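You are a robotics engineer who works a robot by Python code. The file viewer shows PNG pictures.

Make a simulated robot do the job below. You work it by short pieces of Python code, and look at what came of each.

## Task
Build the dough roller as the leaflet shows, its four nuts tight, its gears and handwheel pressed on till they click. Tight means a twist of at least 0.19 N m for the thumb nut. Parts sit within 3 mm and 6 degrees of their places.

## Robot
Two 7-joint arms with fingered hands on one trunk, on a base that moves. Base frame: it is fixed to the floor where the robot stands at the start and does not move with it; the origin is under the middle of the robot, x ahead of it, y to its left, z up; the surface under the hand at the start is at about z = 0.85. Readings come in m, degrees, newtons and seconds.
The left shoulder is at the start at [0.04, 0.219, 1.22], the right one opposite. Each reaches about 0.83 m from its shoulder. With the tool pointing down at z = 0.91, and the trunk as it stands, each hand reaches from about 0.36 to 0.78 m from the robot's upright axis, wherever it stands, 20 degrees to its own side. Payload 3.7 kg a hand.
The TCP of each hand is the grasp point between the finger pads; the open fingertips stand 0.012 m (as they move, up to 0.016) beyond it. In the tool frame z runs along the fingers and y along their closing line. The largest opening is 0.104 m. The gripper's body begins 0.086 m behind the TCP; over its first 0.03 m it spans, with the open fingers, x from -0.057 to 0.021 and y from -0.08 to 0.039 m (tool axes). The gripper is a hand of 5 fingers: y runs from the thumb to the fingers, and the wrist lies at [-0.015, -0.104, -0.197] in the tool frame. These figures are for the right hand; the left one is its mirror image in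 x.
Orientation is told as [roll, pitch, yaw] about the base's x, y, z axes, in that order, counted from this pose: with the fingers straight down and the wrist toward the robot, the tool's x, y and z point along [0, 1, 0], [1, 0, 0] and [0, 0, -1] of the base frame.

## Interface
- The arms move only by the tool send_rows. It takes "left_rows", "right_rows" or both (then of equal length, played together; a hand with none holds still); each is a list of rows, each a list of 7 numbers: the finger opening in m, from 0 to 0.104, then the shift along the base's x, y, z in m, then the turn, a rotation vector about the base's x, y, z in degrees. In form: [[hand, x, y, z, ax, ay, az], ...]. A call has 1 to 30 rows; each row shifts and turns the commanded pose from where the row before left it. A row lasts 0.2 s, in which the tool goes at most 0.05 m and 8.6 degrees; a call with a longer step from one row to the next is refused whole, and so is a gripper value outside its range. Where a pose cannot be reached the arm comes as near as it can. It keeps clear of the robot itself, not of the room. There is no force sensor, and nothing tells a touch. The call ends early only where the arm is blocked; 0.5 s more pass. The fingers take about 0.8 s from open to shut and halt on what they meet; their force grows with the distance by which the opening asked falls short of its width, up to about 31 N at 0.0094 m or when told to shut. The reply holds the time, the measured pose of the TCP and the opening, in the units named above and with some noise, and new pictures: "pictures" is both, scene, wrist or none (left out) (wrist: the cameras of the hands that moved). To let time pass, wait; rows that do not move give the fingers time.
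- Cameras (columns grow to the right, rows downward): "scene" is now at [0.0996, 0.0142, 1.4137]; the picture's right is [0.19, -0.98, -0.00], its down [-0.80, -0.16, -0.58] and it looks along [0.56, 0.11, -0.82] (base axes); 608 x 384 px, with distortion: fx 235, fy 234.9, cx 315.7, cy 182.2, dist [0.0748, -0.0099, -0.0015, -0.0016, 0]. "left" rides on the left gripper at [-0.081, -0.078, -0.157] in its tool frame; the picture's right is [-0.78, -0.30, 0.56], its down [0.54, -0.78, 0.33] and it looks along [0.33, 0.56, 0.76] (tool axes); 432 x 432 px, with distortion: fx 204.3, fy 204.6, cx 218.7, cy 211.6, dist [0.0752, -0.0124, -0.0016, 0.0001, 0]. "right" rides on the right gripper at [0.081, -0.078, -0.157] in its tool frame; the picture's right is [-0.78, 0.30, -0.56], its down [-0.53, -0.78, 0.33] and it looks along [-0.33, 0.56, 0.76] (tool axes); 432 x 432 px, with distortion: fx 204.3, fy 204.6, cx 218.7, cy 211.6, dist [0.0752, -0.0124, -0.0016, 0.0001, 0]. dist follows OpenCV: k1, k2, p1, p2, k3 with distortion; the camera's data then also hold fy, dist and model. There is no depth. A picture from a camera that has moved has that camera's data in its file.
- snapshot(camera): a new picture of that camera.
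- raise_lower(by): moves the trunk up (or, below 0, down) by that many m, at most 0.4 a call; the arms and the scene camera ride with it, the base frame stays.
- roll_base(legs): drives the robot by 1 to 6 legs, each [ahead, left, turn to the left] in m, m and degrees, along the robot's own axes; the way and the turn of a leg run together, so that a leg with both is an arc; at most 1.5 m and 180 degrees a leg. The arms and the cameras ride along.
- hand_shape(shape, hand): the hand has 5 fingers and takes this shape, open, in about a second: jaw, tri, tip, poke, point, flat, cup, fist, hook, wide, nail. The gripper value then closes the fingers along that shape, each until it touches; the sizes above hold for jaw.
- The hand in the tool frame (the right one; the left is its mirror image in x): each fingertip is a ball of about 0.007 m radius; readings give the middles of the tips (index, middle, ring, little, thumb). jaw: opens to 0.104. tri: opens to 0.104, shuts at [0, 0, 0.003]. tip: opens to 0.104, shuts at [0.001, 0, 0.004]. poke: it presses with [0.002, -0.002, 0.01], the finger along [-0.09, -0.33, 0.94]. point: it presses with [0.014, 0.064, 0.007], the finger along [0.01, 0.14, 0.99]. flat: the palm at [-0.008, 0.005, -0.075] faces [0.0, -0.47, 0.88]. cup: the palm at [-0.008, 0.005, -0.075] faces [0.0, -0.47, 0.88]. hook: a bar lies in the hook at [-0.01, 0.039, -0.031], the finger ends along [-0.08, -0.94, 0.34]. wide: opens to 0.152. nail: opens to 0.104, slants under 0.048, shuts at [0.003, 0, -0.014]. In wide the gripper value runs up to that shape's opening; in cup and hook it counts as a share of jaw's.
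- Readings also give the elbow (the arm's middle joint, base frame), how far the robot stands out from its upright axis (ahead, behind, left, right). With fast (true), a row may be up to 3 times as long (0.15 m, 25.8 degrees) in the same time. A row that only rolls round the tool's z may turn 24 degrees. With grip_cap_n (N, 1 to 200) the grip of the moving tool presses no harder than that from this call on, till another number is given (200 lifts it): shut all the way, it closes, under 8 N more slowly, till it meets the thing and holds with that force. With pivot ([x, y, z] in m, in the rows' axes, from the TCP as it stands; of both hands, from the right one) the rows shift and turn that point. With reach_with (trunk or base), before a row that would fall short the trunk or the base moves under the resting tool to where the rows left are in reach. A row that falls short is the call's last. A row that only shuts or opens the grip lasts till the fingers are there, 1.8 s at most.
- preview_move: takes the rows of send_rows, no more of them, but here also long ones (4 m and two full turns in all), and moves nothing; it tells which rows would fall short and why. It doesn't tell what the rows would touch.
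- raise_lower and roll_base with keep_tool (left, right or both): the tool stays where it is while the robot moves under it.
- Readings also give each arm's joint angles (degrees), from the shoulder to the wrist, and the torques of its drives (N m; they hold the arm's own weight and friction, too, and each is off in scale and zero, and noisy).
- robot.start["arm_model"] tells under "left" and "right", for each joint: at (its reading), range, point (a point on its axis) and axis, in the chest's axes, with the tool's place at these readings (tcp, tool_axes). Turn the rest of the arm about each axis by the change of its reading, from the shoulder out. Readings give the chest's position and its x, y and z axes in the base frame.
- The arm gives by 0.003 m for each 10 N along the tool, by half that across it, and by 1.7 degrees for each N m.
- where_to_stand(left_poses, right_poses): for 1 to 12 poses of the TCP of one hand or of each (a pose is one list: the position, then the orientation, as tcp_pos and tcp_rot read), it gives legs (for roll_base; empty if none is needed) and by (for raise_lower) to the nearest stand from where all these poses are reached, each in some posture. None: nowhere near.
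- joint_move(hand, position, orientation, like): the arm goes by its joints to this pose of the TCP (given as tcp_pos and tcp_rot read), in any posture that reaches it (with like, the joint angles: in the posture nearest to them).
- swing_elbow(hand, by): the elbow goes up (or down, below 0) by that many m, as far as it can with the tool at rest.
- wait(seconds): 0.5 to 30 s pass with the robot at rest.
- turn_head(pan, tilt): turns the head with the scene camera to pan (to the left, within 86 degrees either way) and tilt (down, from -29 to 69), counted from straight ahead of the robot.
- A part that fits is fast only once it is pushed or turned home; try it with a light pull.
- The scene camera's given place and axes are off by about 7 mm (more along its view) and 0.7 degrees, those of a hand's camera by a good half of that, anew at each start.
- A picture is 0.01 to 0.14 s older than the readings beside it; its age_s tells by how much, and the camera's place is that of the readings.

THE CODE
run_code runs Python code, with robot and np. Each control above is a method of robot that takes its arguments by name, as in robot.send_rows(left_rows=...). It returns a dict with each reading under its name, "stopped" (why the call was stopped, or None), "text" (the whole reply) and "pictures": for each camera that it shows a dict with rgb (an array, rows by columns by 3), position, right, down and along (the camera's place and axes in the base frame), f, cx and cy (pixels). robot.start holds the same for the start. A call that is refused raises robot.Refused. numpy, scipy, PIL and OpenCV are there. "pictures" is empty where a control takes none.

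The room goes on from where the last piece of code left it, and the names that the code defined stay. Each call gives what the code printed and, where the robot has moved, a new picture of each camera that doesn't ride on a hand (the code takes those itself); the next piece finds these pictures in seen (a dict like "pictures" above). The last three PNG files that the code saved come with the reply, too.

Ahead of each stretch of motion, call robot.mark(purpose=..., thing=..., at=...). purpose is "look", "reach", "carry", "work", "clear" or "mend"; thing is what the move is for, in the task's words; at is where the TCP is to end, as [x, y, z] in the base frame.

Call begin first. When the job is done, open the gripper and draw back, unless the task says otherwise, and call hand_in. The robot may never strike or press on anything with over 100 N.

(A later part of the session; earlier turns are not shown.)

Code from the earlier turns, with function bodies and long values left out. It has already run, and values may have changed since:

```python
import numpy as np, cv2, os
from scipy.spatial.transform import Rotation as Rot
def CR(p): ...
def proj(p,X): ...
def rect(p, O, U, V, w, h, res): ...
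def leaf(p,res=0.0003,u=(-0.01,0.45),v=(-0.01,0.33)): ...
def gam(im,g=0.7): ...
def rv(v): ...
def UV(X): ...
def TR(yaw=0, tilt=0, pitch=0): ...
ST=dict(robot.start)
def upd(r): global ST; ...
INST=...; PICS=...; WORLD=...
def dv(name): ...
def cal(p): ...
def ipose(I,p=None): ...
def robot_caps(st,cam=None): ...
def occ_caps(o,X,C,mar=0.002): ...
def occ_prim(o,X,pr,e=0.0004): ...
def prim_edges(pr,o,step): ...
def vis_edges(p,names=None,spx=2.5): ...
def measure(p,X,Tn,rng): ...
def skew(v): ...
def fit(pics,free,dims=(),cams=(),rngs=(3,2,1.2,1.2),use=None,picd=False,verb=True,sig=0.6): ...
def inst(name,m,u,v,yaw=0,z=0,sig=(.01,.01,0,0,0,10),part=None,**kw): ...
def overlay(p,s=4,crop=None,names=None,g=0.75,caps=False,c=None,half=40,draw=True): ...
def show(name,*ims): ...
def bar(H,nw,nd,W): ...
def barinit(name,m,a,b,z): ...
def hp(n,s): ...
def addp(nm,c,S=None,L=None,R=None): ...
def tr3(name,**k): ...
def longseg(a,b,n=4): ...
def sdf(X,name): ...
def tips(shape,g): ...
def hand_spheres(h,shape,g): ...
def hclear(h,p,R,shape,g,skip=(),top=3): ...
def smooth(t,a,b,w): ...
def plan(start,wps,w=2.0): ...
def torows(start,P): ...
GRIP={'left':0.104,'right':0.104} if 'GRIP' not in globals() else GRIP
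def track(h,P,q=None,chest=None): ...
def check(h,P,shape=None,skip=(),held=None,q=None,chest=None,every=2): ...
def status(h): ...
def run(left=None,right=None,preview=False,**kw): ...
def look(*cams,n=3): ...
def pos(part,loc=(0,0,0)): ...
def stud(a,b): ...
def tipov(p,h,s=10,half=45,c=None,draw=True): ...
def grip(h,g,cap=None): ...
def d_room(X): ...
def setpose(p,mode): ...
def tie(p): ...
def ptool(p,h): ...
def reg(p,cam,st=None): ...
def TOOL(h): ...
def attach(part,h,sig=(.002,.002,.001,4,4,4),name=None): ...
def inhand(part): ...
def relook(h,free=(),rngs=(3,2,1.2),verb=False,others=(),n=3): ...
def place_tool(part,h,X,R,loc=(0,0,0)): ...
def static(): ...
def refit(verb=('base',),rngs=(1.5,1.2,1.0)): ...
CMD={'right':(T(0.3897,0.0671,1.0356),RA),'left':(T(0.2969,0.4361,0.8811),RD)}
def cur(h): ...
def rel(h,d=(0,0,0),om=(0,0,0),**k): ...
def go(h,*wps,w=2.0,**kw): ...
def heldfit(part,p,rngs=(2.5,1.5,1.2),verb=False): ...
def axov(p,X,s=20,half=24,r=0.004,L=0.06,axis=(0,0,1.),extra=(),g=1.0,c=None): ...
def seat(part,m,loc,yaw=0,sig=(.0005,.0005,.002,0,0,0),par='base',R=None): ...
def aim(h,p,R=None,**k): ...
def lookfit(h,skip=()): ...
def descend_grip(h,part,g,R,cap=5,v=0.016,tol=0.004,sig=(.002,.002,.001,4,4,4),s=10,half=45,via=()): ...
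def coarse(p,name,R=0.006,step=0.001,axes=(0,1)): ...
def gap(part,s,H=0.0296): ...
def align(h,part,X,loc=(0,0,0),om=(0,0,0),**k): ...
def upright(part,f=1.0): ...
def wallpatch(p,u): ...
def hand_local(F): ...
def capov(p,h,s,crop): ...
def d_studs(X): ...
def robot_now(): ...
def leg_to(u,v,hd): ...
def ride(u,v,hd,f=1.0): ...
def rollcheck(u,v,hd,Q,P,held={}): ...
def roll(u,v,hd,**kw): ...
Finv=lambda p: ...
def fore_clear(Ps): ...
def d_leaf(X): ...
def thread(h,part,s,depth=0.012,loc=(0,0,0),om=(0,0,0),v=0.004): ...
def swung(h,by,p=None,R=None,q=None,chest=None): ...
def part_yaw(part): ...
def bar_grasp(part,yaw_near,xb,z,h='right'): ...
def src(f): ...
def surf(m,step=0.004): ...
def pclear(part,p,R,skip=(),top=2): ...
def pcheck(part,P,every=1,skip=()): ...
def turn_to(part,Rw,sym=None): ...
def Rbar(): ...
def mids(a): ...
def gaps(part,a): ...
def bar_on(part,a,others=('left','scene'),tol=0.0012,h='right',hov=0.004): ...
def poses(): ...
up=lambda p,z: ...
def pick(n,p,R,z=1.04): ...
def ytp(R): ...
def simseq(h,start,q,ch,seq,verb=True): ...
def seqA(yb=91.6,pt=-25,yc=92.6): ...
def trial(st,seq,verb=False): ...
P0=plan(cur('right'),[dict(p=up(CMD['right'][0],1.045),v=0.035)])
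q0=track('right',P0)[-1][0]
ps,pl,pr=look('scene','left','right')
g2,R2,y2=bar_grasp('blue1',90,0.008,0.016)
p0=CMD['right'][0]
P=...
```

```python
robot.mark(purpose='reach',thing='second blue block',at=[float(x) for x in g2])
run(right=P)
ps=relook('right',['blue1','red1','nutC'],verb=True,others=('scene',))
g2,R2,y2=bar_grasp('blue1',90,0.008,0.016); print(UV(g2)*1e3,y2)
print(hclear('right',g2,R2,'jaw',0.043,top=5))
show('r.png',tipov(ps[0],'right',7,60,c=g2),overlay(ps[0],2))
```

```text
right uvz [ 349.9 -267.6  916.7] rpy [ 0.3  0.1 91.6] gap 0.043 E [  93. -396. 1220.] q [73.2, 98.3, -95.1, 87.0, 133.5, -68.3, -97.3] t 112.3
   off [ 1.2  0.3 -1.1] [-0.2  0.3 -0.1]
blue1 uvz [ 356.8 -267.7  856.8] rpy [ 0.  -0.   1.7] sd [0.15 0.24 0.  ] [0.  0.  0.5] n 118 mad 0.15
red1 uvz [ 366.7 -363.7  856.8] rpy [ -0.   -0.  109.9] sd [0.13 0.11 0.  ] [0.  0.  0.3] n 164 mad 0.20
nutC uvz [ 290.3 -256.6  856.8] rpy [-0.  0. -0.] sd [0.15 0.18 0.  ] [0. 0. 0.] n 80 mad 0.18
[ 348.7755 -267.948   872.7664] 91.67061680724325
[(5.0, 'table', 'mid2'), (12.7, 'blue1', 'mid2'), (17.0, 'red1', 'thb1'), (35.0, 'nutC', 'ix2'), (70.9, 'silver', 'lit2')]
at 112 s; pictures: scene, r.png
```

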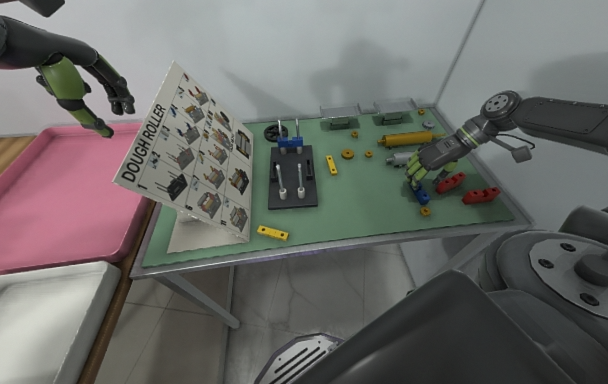

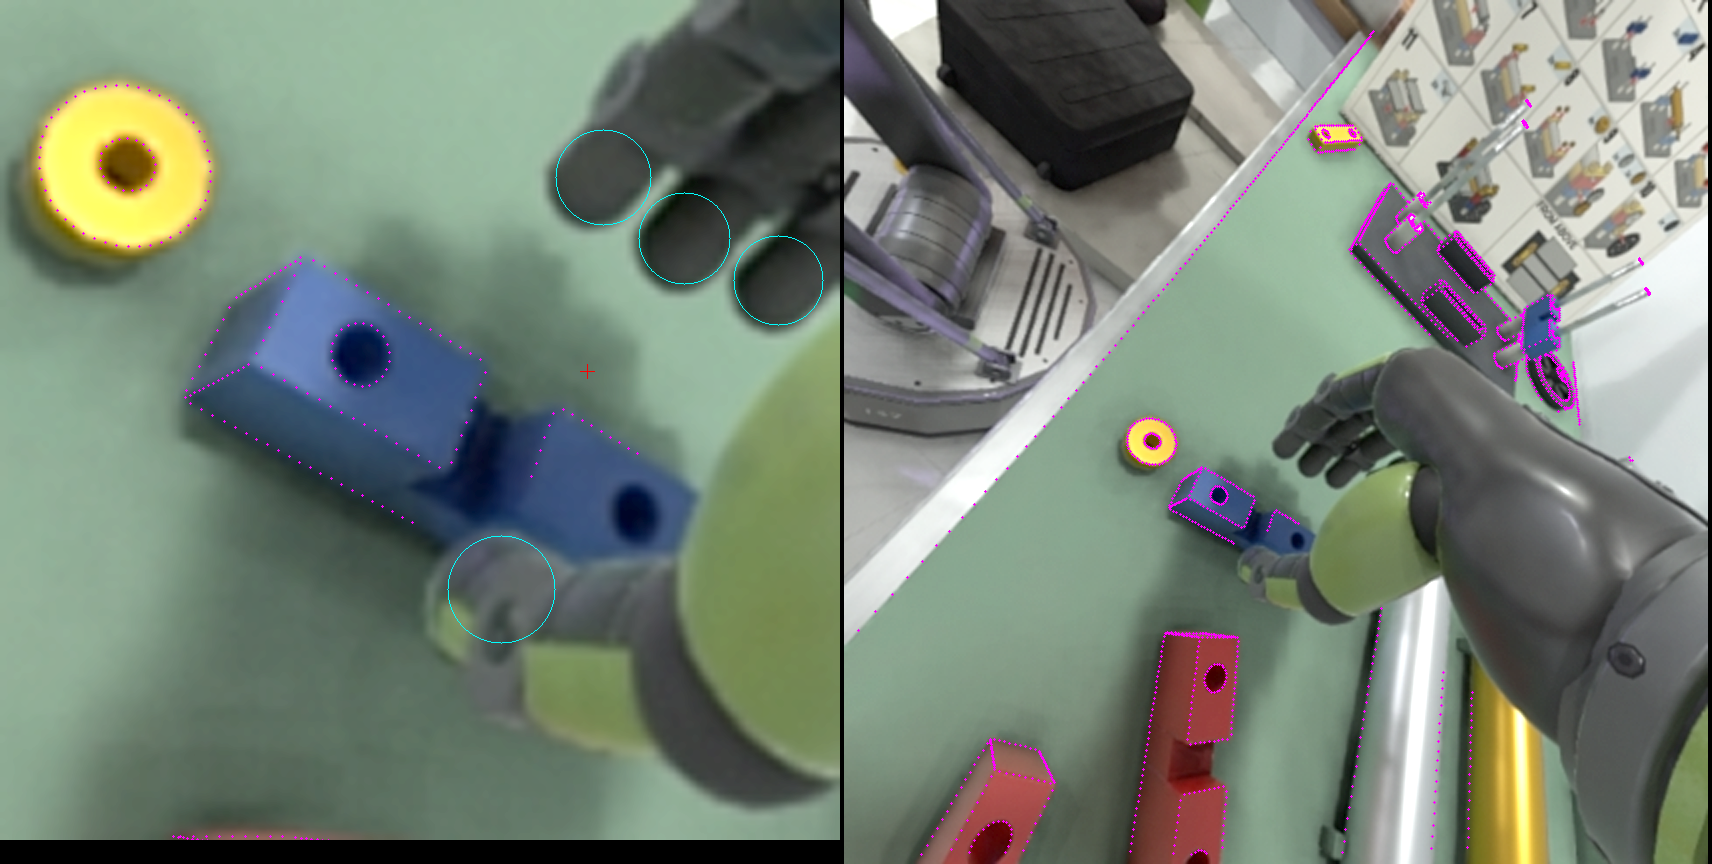

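```python
def bar_grasp2(part,yaw_near,xb,z,dy=4):
    g,R,y=bar_grasp(part,yaw_near,xb,z); R=TR(y+dy); return pos(part,(0,0,z))+R[:,0]*xb+R[:,1]*0.001,R,y+dy
g2,R2,y2=bar_grasp2('blue1',90,0.007,0.016)
q=descend_grip('right','blue1',g2,R2,cap=6,s=8,half=55)
om=turn_to('blue1',Rbar(),1); print(om)
```

```text
right uvz [ 348.7 -266.8  875.4] rpy [ 0.2  0.  95.5] gap 0.043 E [ 113. -389. 1214.] q [70.0, 94.0, -99.3, 82.7, 136.9, -65.7, -106.0] t 113.5
   off [0.8 0.9 0.5] [-0.1  0.2 -0.2]
goal in tool [-0.3 -0.1  3.1]
right uvz [ 348.9 -266.9  875.7] rpy [ 0.2  0.  95.5] gap 0.0119 E [ 113. -389. 1214.] q [70.0, 94.0, -99.3, 82.7, 136.8, -65.7, -106.0] t 115.2
   tips [[0.0061, 0.0126, 0.0035], [-0.0107, 0.011, 0.0047], [-0.027, 0.0094, 0.0001], [-0.044, 0.009, -0.0116], [0.0001, -0.0168, 0.0032]]
blue1 in tool [-7.58 -1.12 18.68] z axis [ 0.003 -0.002 -1.   ] x axis [-0.998 -0.068 -0.003]
blue1 in tool [-7.5  -2.99 18.65] z axis [ 0.007 -0.008 -1.   ] x axis [-0.992 -0.122 -0.006]
[-0.4141 -0.1786 87.6961]
at 115 s; pictures: scene, r.png
```

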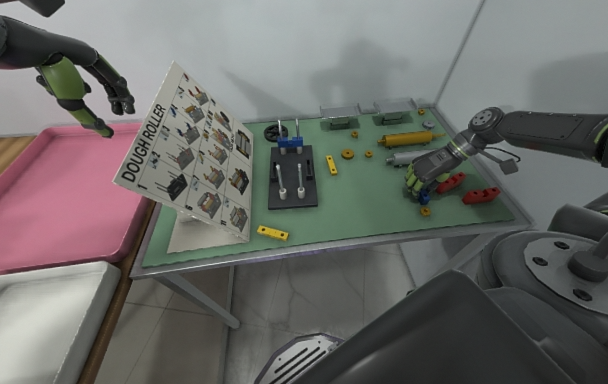

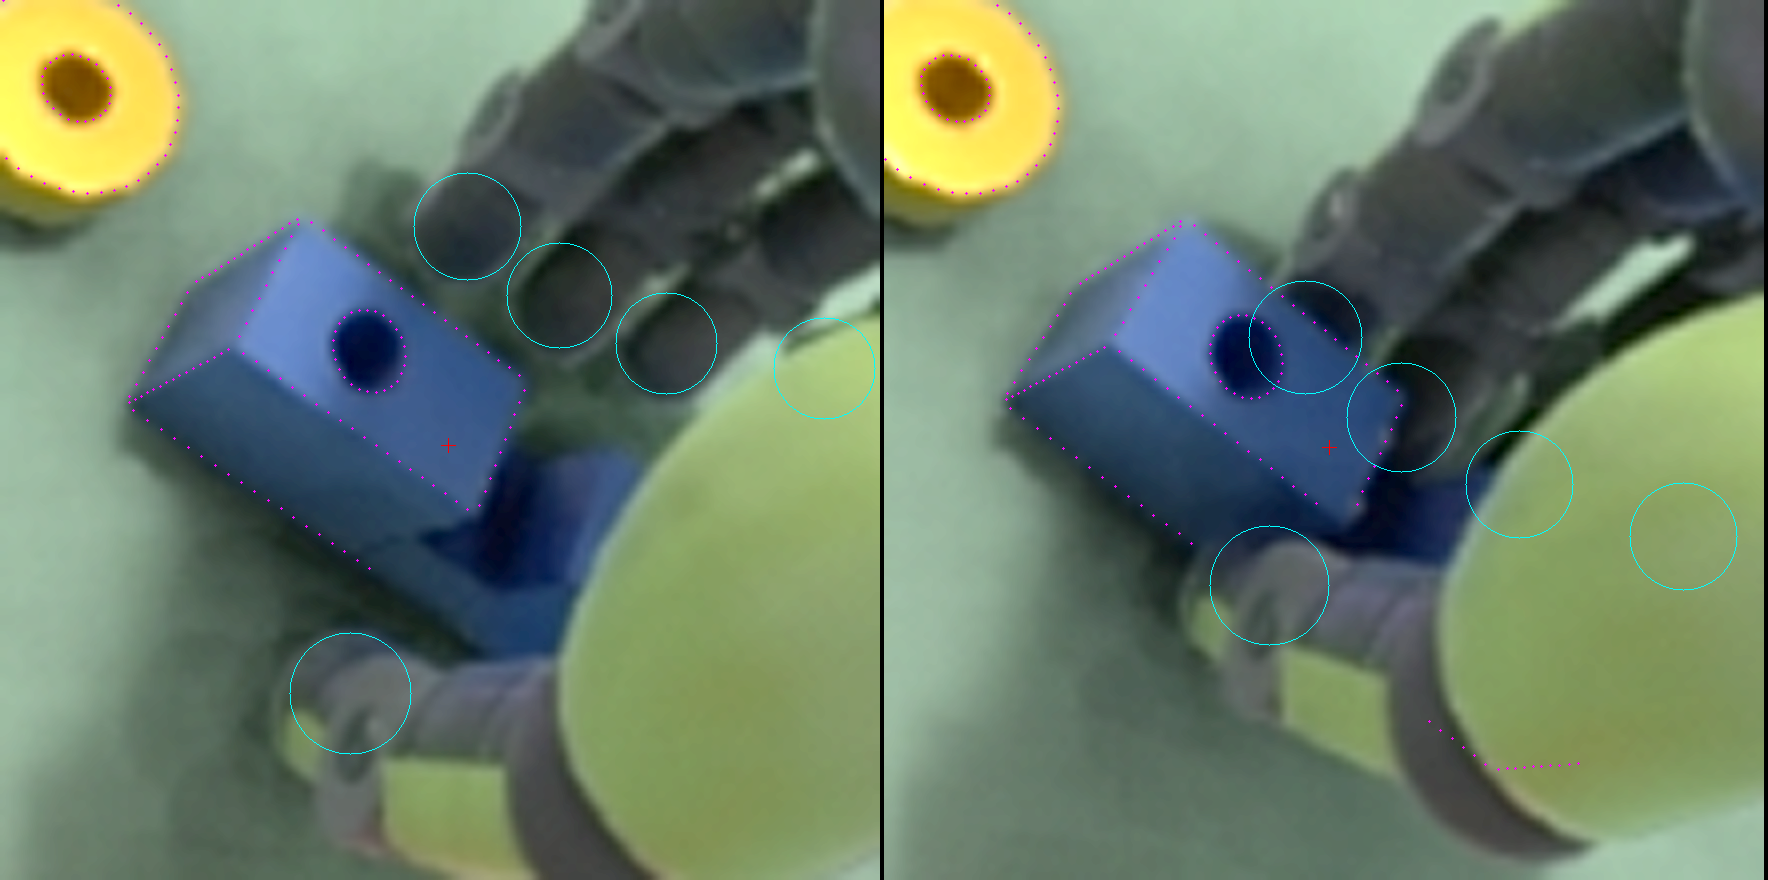

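```python
def bar_turn(part,yaw,h='right'):
    R=ipose(INST[WORLD[part]])[1]; B=CMD[h][1]
    c=[Rot.from_matrix(x@R.T).as_rotvec(degrees=True) for x in (Rbar(),Rbar()@rv([0,0,180]))]
    return min(c,key=lambda o:abs((ytp(rv(o)@B)[0]-yaw+180)%360-180))
def slerp(Ra,Rb,f): return rv(f*Rot.from_matrix(Rb@Ra.T).as_rotvec(degrees=True))@Ra
def bar_carry(part,a,yaw=0,f1=0.15,f2=0.75,lift=0.05,hov=0.013,v=0.045):
    w=align('right',part,mids(a)+[0,0,hov],om=bar_turn(part,yaw),v=0.03); p0,R0=CMD['right']; z=w['p'][2]+0.012
    mix=lambda f:p0+(w['p']-p0)*f
    return w,plan(cur('right'),[dict(p=p0+[0,0,0.02],v=0.015),dict(p=up(mix(f1*0.2),p0[2]+lift),v=0.035),dict(p=up(mix(f2),z),R=slerp(R0,w['R'],0.9),v=v,a=8),w],w=2.5)
w,P=bar_carry('blue1',-1)
check('right',P,held=0.018); pcheck('blue1',P); run(right=P,preview=True)
```

```text
0 [ 348. -268.  878.] g0 E [ 115. -390. 1213.] q [  70.   94.  -99.   82.  137.  -66. -106.] arm [472.  62. 370. 173. 391.] [(9.9, 'table', 'mid2'), (23.9, 'red1', 'thb1')] 
2 [ 349. -261.  906.] g0 E [ 104. -393. 1217.] q [  72.   96.  -96.   86.  134.  -68. -100.] arm [472.  59. 370. 202. 390.] [(38.5, 'table', 'mid2'), (39.7, 'red1', 'thb2')] 
4 [ 353. -223.  940.] g0 E [  88. -399. 1223.] q [ 74.  99. -91.  96. 129. -62. -82.] arm [472.  53. 383. 235. 366.] [(72.2, 'table', 'mid2'), (76.8, 'nutC', 'thb2')] 
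6 [ 359. -174.  962.] g0 E [  80. -401. 1227.] q [ 74. 101. -87. 109. 119. -51. -54.] arm [472.  51. 406. 258. 329.] [(94.3, 'table', 'mid2'), (111.9, 'nutC', 'thb2')] 
8 [ 365. -124.  984.] g0 E [  90. -398. 1227.] q [ 72.  99. -81. 119.  98. -45. -17.] arm [472.  54. 426. 280. 292.] [(116.3, 'table', 'mid2'), (145.6, 'base', 'ix1')] 
10 [ 371.  -75. 1006.] g0 E [ 123. -386. 1218.] q [ 74.  92. -77. 127.  76. -52.  23.] arm [451.  66. 443. 301. 259.] [(106.4, 'base', 'ix1'), (138.4, 'table', 'mid2')] 
12 [ 377.  -25. 1028.] g0 E [ 181. -354. 1204.] q [ 77.  80. -74. 131.  62. -70.  53.] arm [401.  98. 455. 288. 235.] [(76.0, 'base', 'ix2'), (138.6, 'spA', 'ix2')] 
14 [ 383.   27. 1041.] g0 E [ 243. -297. 1195.] q [ 80.  65. -74. 129.  56. -87.  72.] arm [346. 155. 458. 276. 218.] [(41.3, 'base', 'ix2'), (132.9, 'spA', 'ix2')] 
16 [ 389.   81. 1035.] g0 E [ 282. -234. 1186.] q [ 81.  51. -76. 123.  52. -96.  82.] arm [287. 218. 444. 268. 198.] [(26.2, 'base', 'mid2'), (124.5, 'spA', 'mid2')] 
18 [ 392.  103. 1032.] g0 E [ 293. -209. 1184.] q [ 81.  46. -77. 120.  51. -98.  86.] arm [263. 243. 433. 265. 192.] [(25.1, 'base', 'ix2'), (122.5, 'spD', 'ix2')] 
part: [(0, 2.0, 'table'), (1, 11.5, 'table'), (2, 21.5, 'nutC'), (3, 38.4, 'nutC'), (4, 57.7, 'nutC'), (5, 75.3, 'table'), (6, 86.4, 'table'), (7, 97.5, 'table'), (8, 108.5, 'table'), (9, 119.6, 'table'), (10, 113.5, 'base'), (11, 86.6, 'base'), (12, 60.9, 'base'), (13, 38.6, 'base'), (14, 22.2, 'base'), (15, 18.7, 'base'), (16, 15.3, 'base'), (17, 13.1, 'base'), (18, 12.4, 'base')]
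19 rows: every row is in reach
at 115 s; pictures: scene
```

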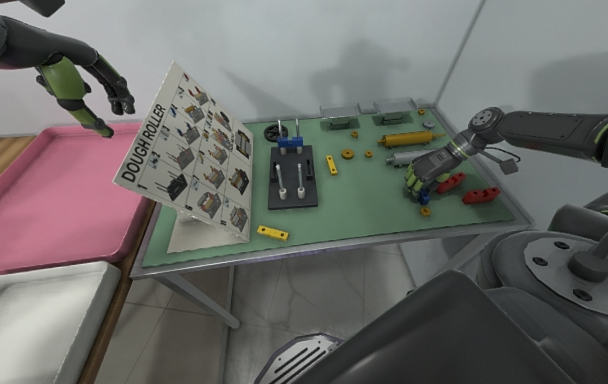

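```python
w,P=bar_carry('blue1',-1,f2=0.68)
robot.mark(purpose='carry',thing='second blue block',at=[float(x) for x in w['p']+[0,0,-0.095]])
run(right=P)
pr,pl,ps=relook('right',others=('left','scene'))
heldfit('blue1',[pr,pl,ps],(3,2,1.2),verb=True); gaps('blue1',-1)
show('r.png',overlay(pr,8,c=mids(-1),half=55),overlay(pl,10,c=mids(-1),half=44))
```

```text
right uvz [ 392.5  101.8 1032.3] rpy [0.3 0.4 3.6] gap 0.0112 E [ 295. -213. 1189.] q [81.6, 47.4, -77.2, 121.6, 51.5, -97.5, 86.2] t 120.3
   off [ 0.6 -1.1  0.1] [0.  0.1 0.2]
blue1_h34 uvz [ 390.    94.3 1012.9] rpy [  0.8   0.7 -94. ] sd [0.29 0.31 0.48] [0.5 0.5 0.4] n 174 mad 0.15
blue1 in tool [-7.4  -2.76 18.76] z axis [-0.008 -0.024 -1.   ] x axis [-0.991 -0.132  0.011]
holes - studs [array([-0.56, -1.57, 11.55]), array([-0.34, -1.59, 12.18])] turn needed [-0.64  0.82  0.25]
at 120 s; pictures: scene, r.png
```

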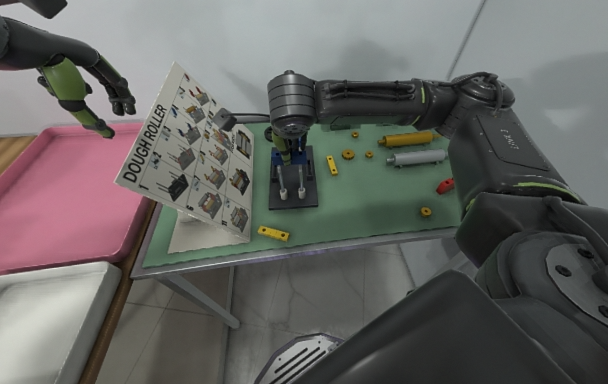

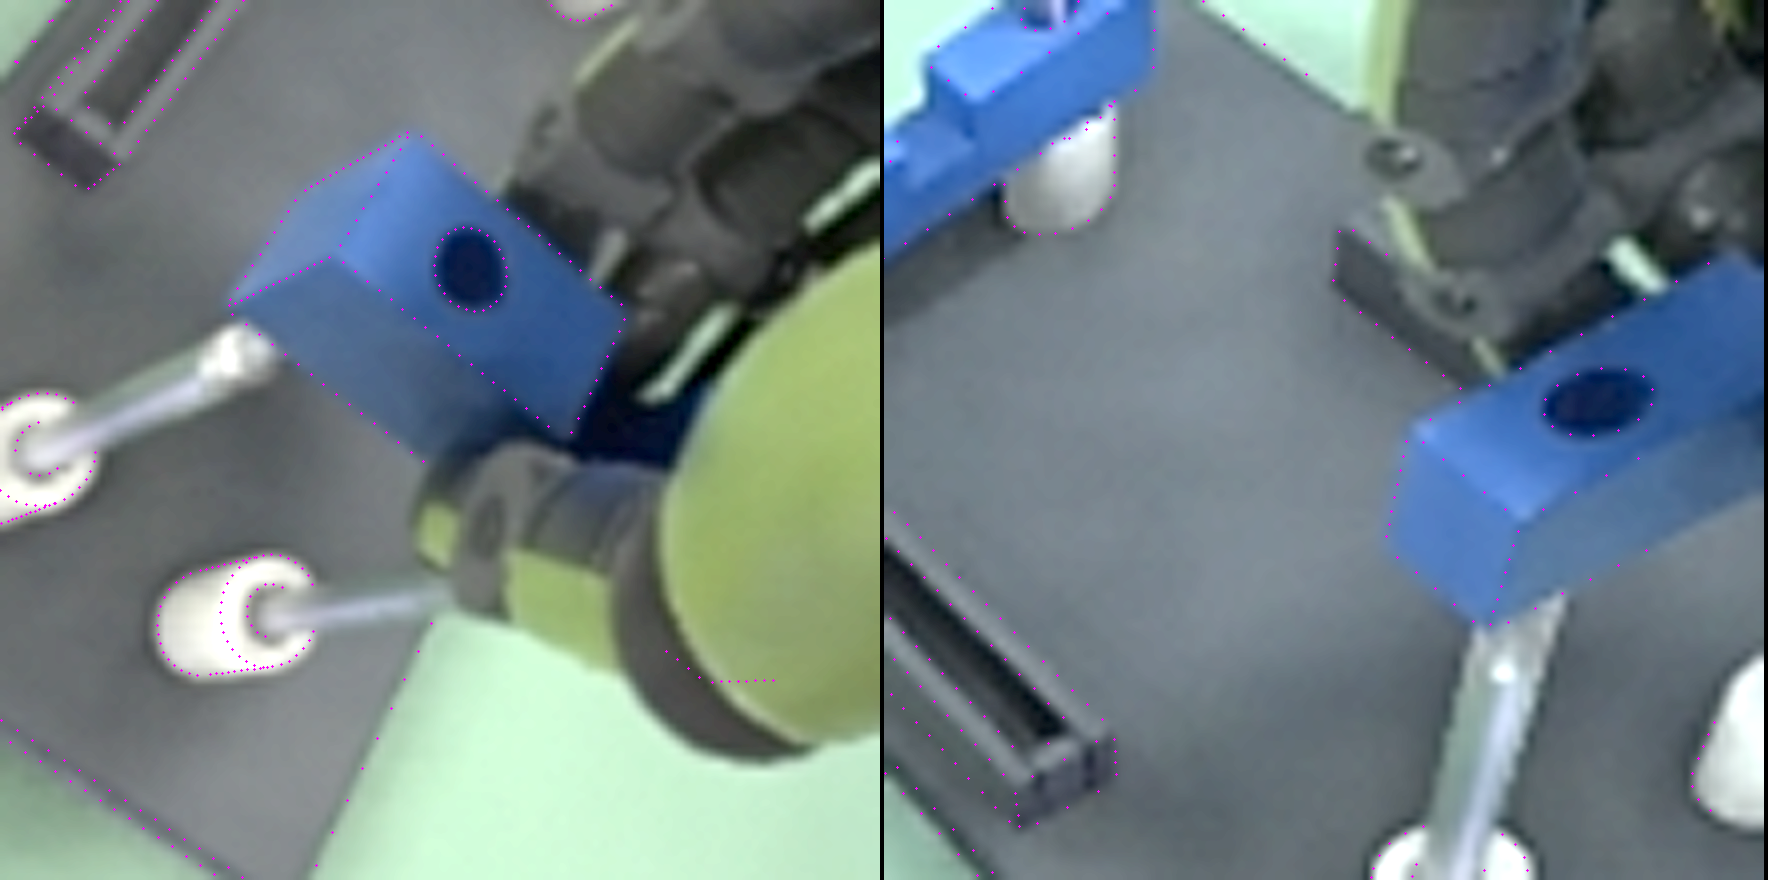

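```python
def bar_down(part,m,a,zseat,gopen=0.044,maxup=0.066):
    I=INST[WORLD[part]]; d=min(maxup+I['t'][2],dv('sH')-zseat-0.0005)
    w=align('right',part,mids(a)+[0,0,-d],om=turn_to(part,Rbar(),1)*0.6,v=0.014); print('depth',d,hclear('right',w['p'],w['R'],'jaw',0.018,top=2))
    go('right',w,w=2); t0=I['t'].copy()
    p=relook('right'); heldfit(part,p); gaps(part,a); print('slip',((I['t']-t0)*1e3).round(1))
    im1=overlay(p,8,c=pos(part,(0,0,0.02)),half=55)
    if pos(part)[2]-mids(a)[2]<-d+0.008:
        robot.mark(purpose='clear',thing=m+' block' if m!='cap' else 'yellow cap',at=[float(x) for x in CMD['right'][0]])
        grip('right',gopen); seat(part,m,(a*dv('sl')/2,0,zseat),90,sig=(.0005,.0005,.004,1,1,1))
        pr,pl,ps=relook('right',[part],others=('left','scene'),verb=True); print(INST[WORLD[part]]['t']*1e3,'expected z',zseat*1e3)
        show('r.png',im1,overlay(pr,8,c=pos(part,(0,0,0.02)),half=55)); show('l.png',overlay(pl,10,c=pos(part),half=44),overlay(ps,14,c=pos(part),half=32))
    else: show('r.png',im1)
p,ok=bar_on('blue1',-1); print(ok); gaps('blue1',-1)
if ok: bar_down('blue1','blue',-1,0.043)
else: show('r.png',overlay(p,8,c=mids(-1),half=55),overlay(look('left'),10,c=mids(-1),half=44))
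```

```text
right uvz [ 394.4  103.8 1024. ] rpy [-0.3  0.5  3.6] gap 0.0112 E [ 294. -210. 1187.] q [80.9, 46.8, -77.8, 120.8, 50.6, -97.3, 86.2] t 121.4
   off [ 2.  -0.8 -0.3] [-0.2 -0.3 -0. ]
blue1 in tool [-7.42 -2.65 18.82] z axis [-0.012 -0.021 -1.   ] x axis [-0.992 -0.126  0.015]
holes - studs [array([0.67, 0.35, 4.58]), array([0.66, 0.34, 5.1 ])] turn needed [-0.53  0.6  -0.01]
right uvz [ 394.2  102.7 1007. ] rpy [-0.3  0.6  3.6] gap 0.0124 E [ 293. -209. 1180.] q [79.2, 47.0, -80.0, 120.9, 48.1, -95.2, 87.4] t 122.8
   off [ 2.5 -1.6 -0.4] [-0.2 -0.2 -0. ]
blue1 in tool [-7.23 -2.74 18.76] z axis [-0.016 -0.014 -1.   ] x axis [-0.989 -0.144  0.017]
slip [ 0.2 -0.1 -0.1] now [  0.    0.3 -12.5]
True
holes - studs [array([ -0.42,   0.32, -12.82]), array([  0.43,   0.25, -12.23])] turn needed [-0.65  0.06  0.93]
depth 0.08475672637675241 [(7.3, 'base', 'ix2'), (25.9, 'spD', 'ix2')]
right uvz [393.7 102.3 936.4] rpy [-0.3  0.6  4.1] gap 0.0127 E [ 285. -214. 1147.] q [70.9, 46.5, -84.1, 118.3, 38.3, -88.7, 89.3] t 124.6
   off [ 2.  -1.9  1.2] [ 0.2 -0.2 -0.1]
blue1 in tool [-9.2  -0.85 18.52] z axis [-0.017 -0.051 -0.999] x axis [-0.989 -0.148  0.024]
holes - studs [array([  2.73,  -0.93, -83.5 ]), array([  3.3 ,  -0.97, -82.66])] turn needed [-0.78  2.05  0.65]
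slip [-2.   1.9 -0.2]
right uvz [393.7 102.5 936.3] rpy [-0.2  0.6  4.1] gap 0.0445 E [ 285. -214. 1147.] q [70.9, 46.5, -84.1, 118.3, 38.2, -88.7, 89.4] t 126.0
   tips [[0.0054, 0.0295, 0.0046], [-0.0112, 0.0291, 0.0039], [-0.0278, 0.0289, -0.001], [-0.0424, 0.0307, -0.0116], [0.0003, -0.0303, 0.0032]]
blue1_s35 uvz [390.4  95.7 901.3] rpy [ 0.3 -0.1 86.2] sd [0.34 0.25 0.67] [0.5 0.6 0.5] n 138 mad 0.20
[-92.1661  -0.165   44.5016] expected z 43.0
at 126 s; pictures: scene, r.png, l.png
```

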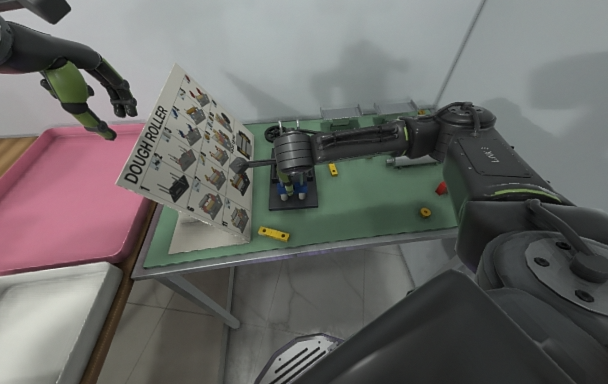

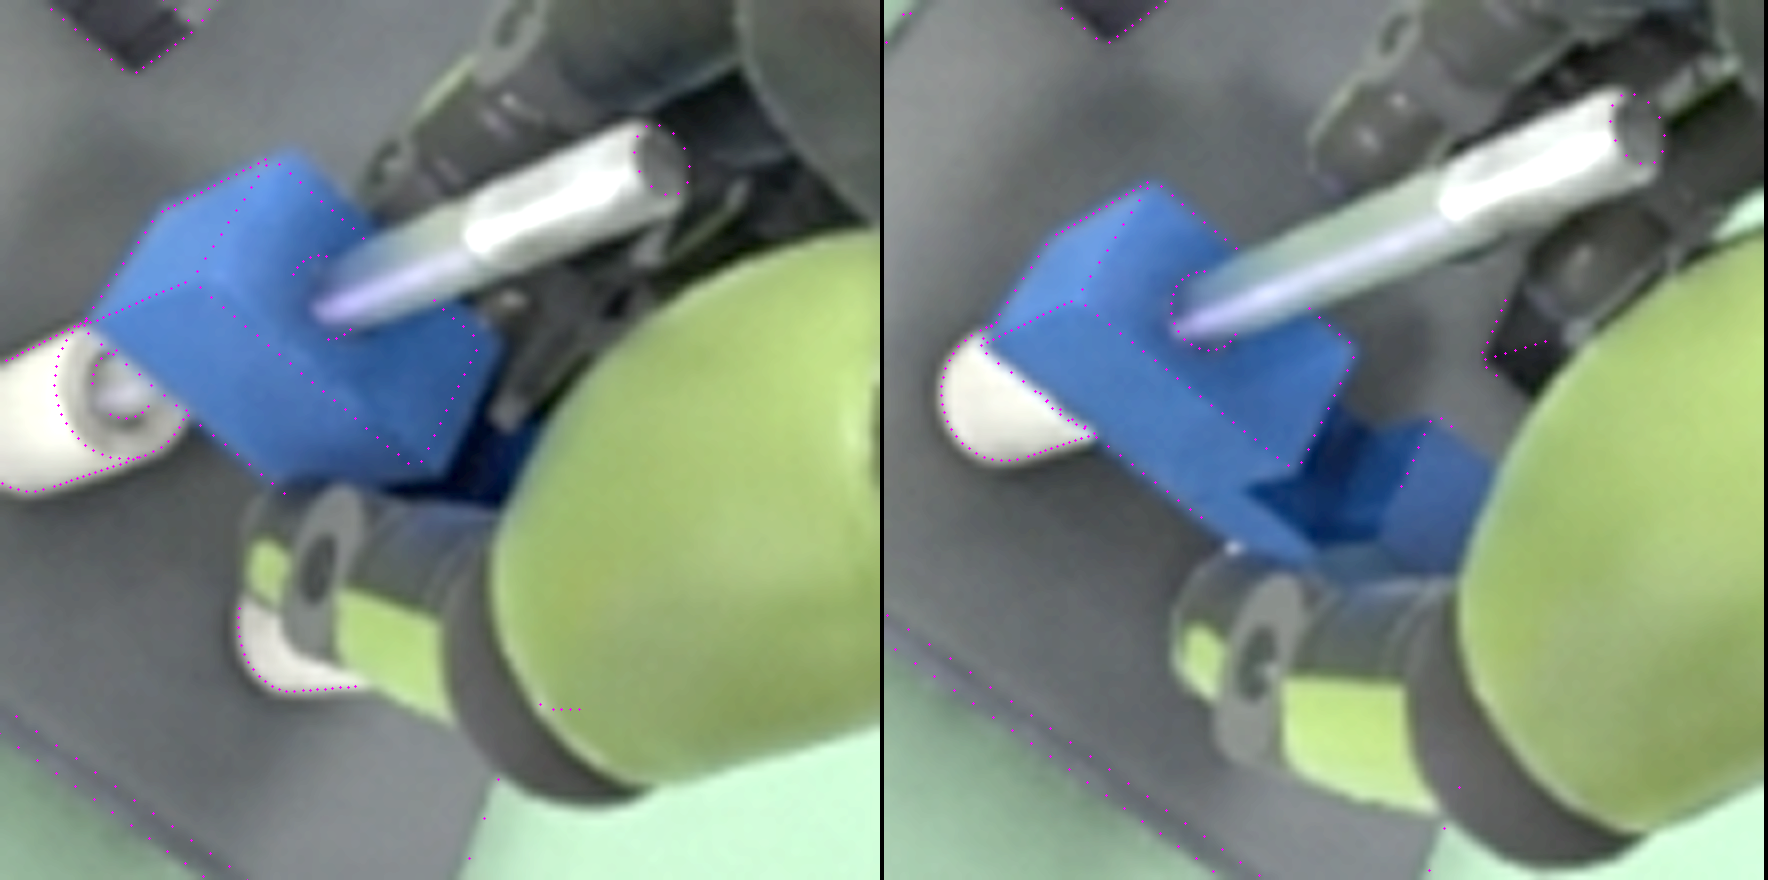

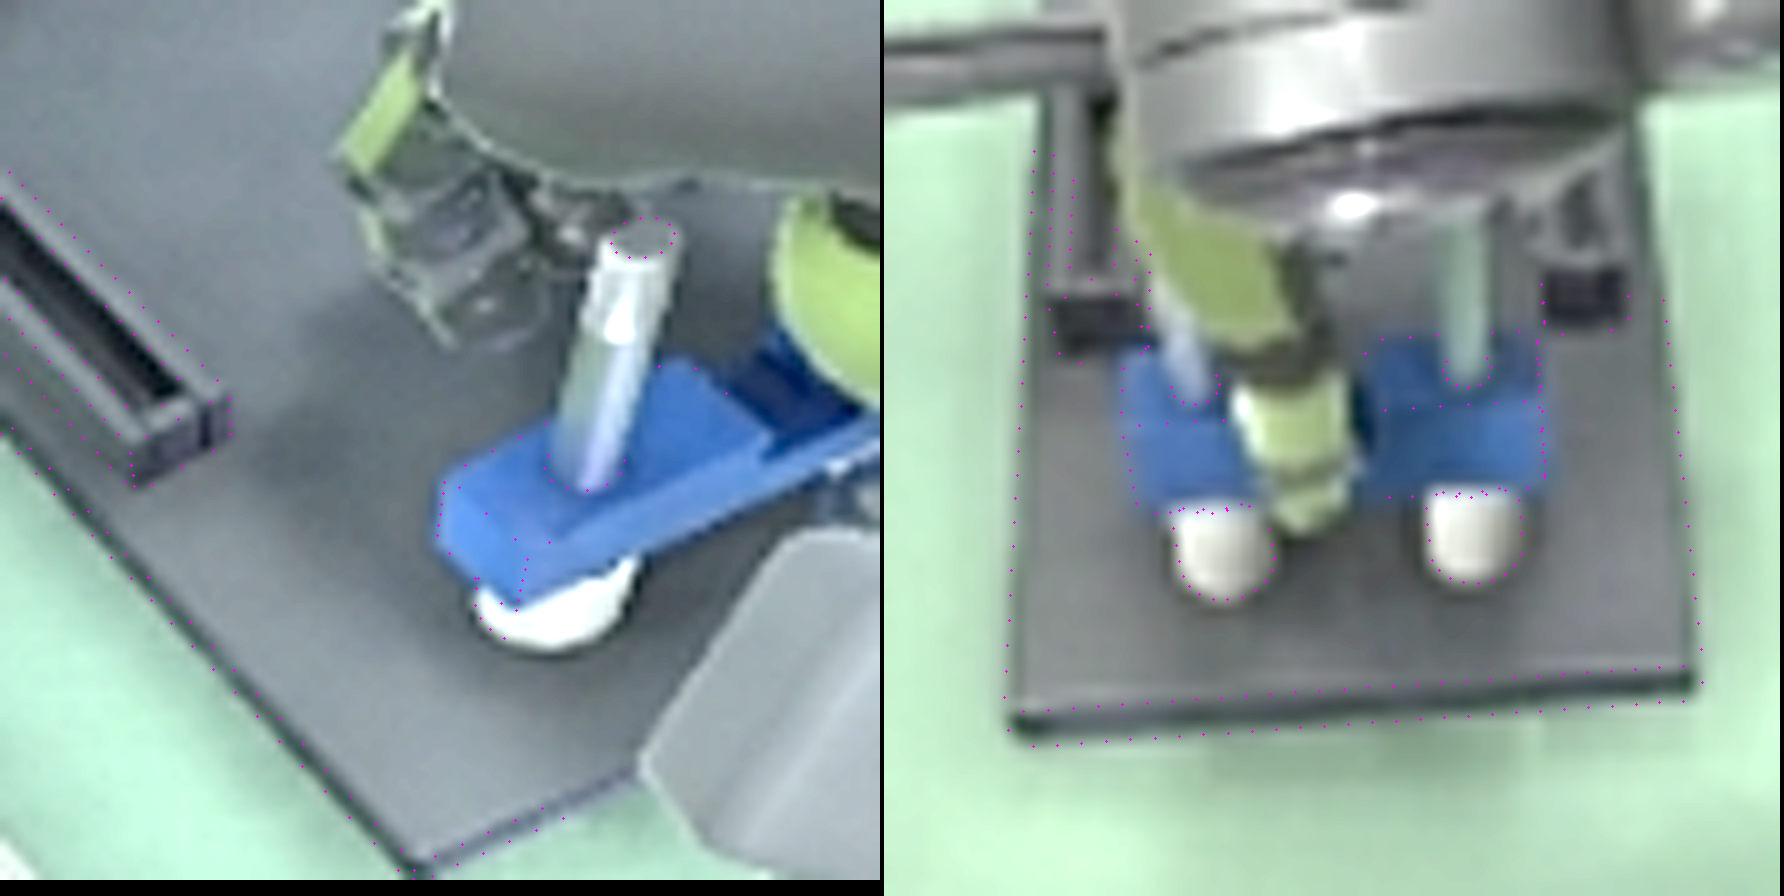

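```python
P0=plan(cur('right'),[dict(p=up(CMD['right'][0],1.04),v=0.035)])
robot.mark(purpose='clear',thing='second blue block',at=[float(x) for x in P0[-1][0]])
run(right=P0)
def shape(h,s):
    upd(robot.hand_shape(shape=s,hand=h)); GRIP[h]=0.152 if s=='wide' else 0.104; status(h)
def basecheck(pp,free=()):
    I=INST['base']; keep={k:I[k].copy() for k in ('t','R')}
    for p in pp: p['loose']=np.r_[12,12,6,4,4,4]
    fit(pp,['base']+[WORLD[f] for f in free],use=[x for x in WORLD.values() if not INST[x].get('hand')],picd=True,rngs=(3,2,1.2),verb=True)
    print('base moved by',(UV(I['t']-keep['t'])*1e3).round(2),Rot.from_matrix(I['R']@keep['R'].T).as_rotvec(degrees=True).round(2),[(p['cam'],(UV(CR(p).T@p['d'][:3])*1e3).round(1)) for p in pp]); return keep
gG=pos('gold')
robot.mark(purpose='reach',thing='gold roller',at=[float(x) for x in gG])
shape('right','tri')
pp=look('right','left','scene'); keep=basecheck(pp,['blue1','blue2'])
show('r.png',overlay(pp[0],4,(0,150,240,400)),overlay(pp[1],4,(232,60,432,310)))
```

```text
right uvz [ 394.2  100.8 1040.1] rpy [-0.2  0.6  4.1] gap 0.0451 E [ 294. -210. 1193.] q [84.0, 47.1, -77.9, 120.8, 53.6, -97.6, 85.4] t 127.4
   off [ 2.5 -3.4  0.1] [ 0.3 -0.2 -0.1]
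right uvz [ 394.2  100.9 1039.6] rpy [-0.3  0.6  4.1] gap 0.0971 E [ 294. -210. 1193.] q [83.9, 47.1, -78.0, 120.8, 53.5, -97.6, 85.4] t 128.3
base uvz [482.5  89.9 856.8] rpy [ 0.  -0.  -3.7] sd [0.14 0.11 0.  ] [0.  0.  0.1] n 742 mad 0.19
blue1_s35 uvz [390.6  95.6 900.8] rpy [ 0.5 -0.1 85.7] sd [0.27 0.28 0.74] [0.6 0.5 0.3] n 160 mad 0.19
blue2_s33 uvz [574.4  83.9 900.2] rpy [-0.4  0.2 86.1] sd [0.44 0.32 0.66] [0.6 0.8 0.6] n 99 mad 0.15
base moved by [ 0.16  0.03 -0.  ] [ 0.   -0.    0.03] [('right', array([-0.6,  0.9, -0.1])), ('left', array([ 1.1, -0.1, -0.4])), ('scene', array([ 1. , -0.1,  0.3]))]
at 131 s; pictures: scene, r.png
```

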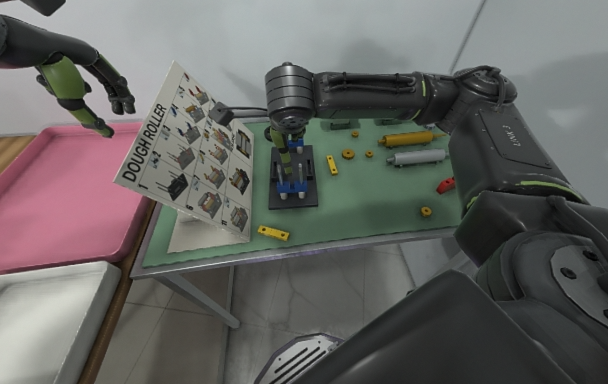

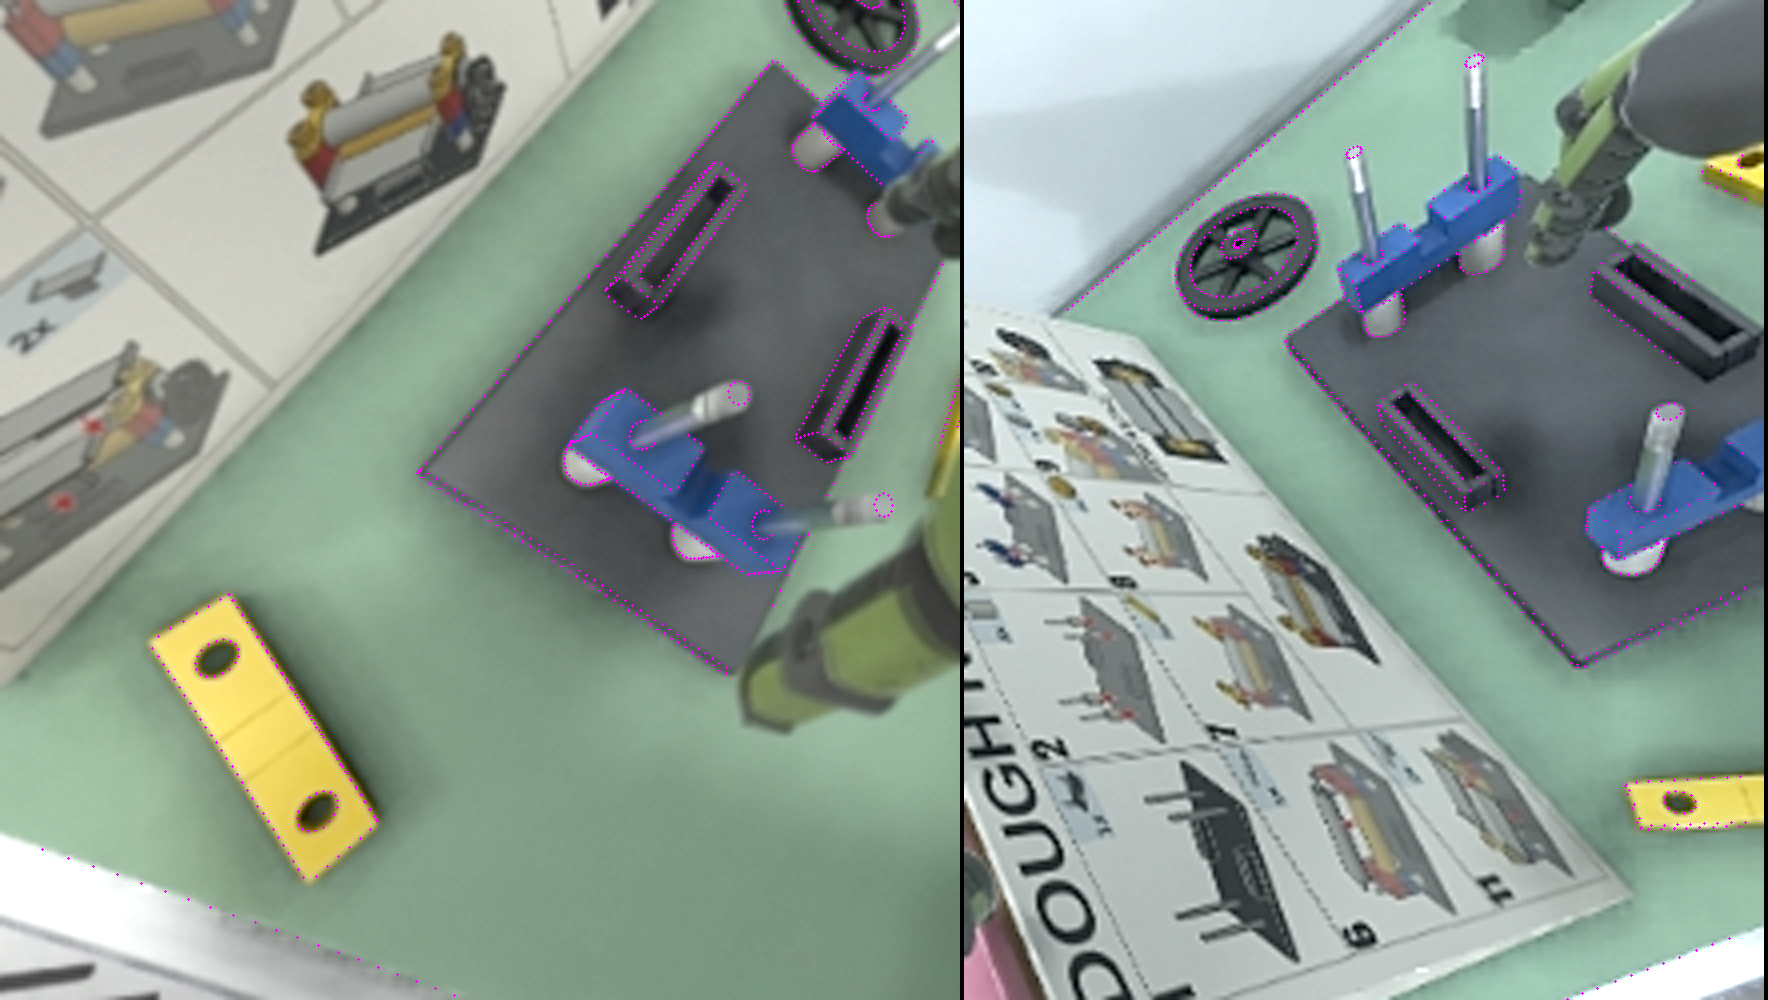

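```python
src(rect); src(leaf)
def rectify(p,O,A,B,wa,wb,res=0.0003):
    a=np.arange(-wa,wa,res); b=np.arange(-wb,wb,res); X=O+a[None,:,None]*A+b[:,None,None]*B; uv=proj(cal(p),X.reshape(-1,3)).reshape(len(b),len(a),2).astype(np.float32)
    return cv2.remap(p['rgb'],uv[...,0],uv[...,1],cv2.INTER_CUBIC)
tb,Rb=ipose(INST['base']); O=tb+[0,0,dv('bH')]
sc=[]
for p in PICS:
    if p['cam']=='scene': continue
    q=cal(p); G=O+np.array([[a,b,0] for a in np.linspace(-.12,.12,9) for b in np.linspace(-.065,.065,5)])@Rb.T; uv=proj(q,G)
    vis=((G-q['position'])@q['along']>0.05)&(uv>0).all(1)&(uv<431).all(1)&~occ_caps(q['position'],G,robot_caps(p['st'],p['cam']))
    sc.append((vis.mean()/np.linalg.norm(q['position']-O)**0.7,vis.mean(),p['id'],p['cam'],p['st']['t']))
sc.sort(reverse=True); print(sc[:12])
pick_=[];ts=[]
for s in sc:
    if all(abs(s[4]-t)>6 for t in ts): pick_.append(PICS[int(s[2][1:])]); ts.append(s[4])
ims=[gam(rectify(p,O,Rb[:,0],-Rb[:,1],0.14,0.082),0.6) for p in pick_[:4]]
show('a.png',np.vstack(ims[:2]),np.vstack(ims[2:4]))
```

```text
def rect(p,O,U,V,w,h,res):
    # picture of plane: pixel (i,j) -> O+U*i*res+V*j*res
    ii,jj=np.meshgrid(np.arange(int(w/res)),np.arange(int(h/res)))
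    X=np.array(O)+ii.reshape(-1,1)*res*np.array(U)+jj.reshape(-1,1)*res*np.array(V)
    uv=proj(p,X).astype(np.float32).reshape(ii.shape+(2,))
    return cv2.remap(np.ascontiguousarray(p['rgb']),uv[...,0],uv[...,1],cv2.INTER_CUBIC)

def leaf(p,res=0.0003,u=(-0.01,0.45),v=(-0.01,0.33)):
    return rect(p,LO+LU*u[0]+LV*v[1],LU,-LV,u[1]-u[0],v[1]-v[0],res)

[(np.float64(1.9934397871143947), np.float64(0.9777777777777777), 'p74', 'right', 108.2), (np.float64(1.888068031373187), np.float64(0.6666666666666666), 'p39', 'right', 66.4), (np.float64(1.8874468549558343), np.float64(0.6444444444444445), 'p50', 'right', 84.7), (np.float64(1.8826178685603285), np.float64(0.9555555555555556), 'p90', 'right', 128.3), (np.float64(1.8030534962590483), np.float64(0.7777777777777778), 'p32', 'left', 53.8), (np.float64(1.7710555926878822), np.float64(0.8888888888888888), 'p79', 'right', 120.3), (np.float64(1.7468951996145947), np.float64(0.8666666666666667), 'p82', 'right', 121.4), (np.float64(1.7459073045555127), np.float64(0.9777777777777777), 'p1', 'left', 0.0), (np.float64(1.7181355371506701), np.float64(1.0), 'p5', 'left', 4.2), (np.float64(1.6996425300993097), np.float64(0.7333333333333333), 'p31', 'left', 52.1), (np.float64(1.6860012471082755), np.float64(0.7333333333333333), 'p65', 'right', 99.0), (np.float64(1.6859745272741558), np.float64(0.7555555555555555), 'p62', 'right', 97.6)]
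at 131 s; pictures: a.png
```

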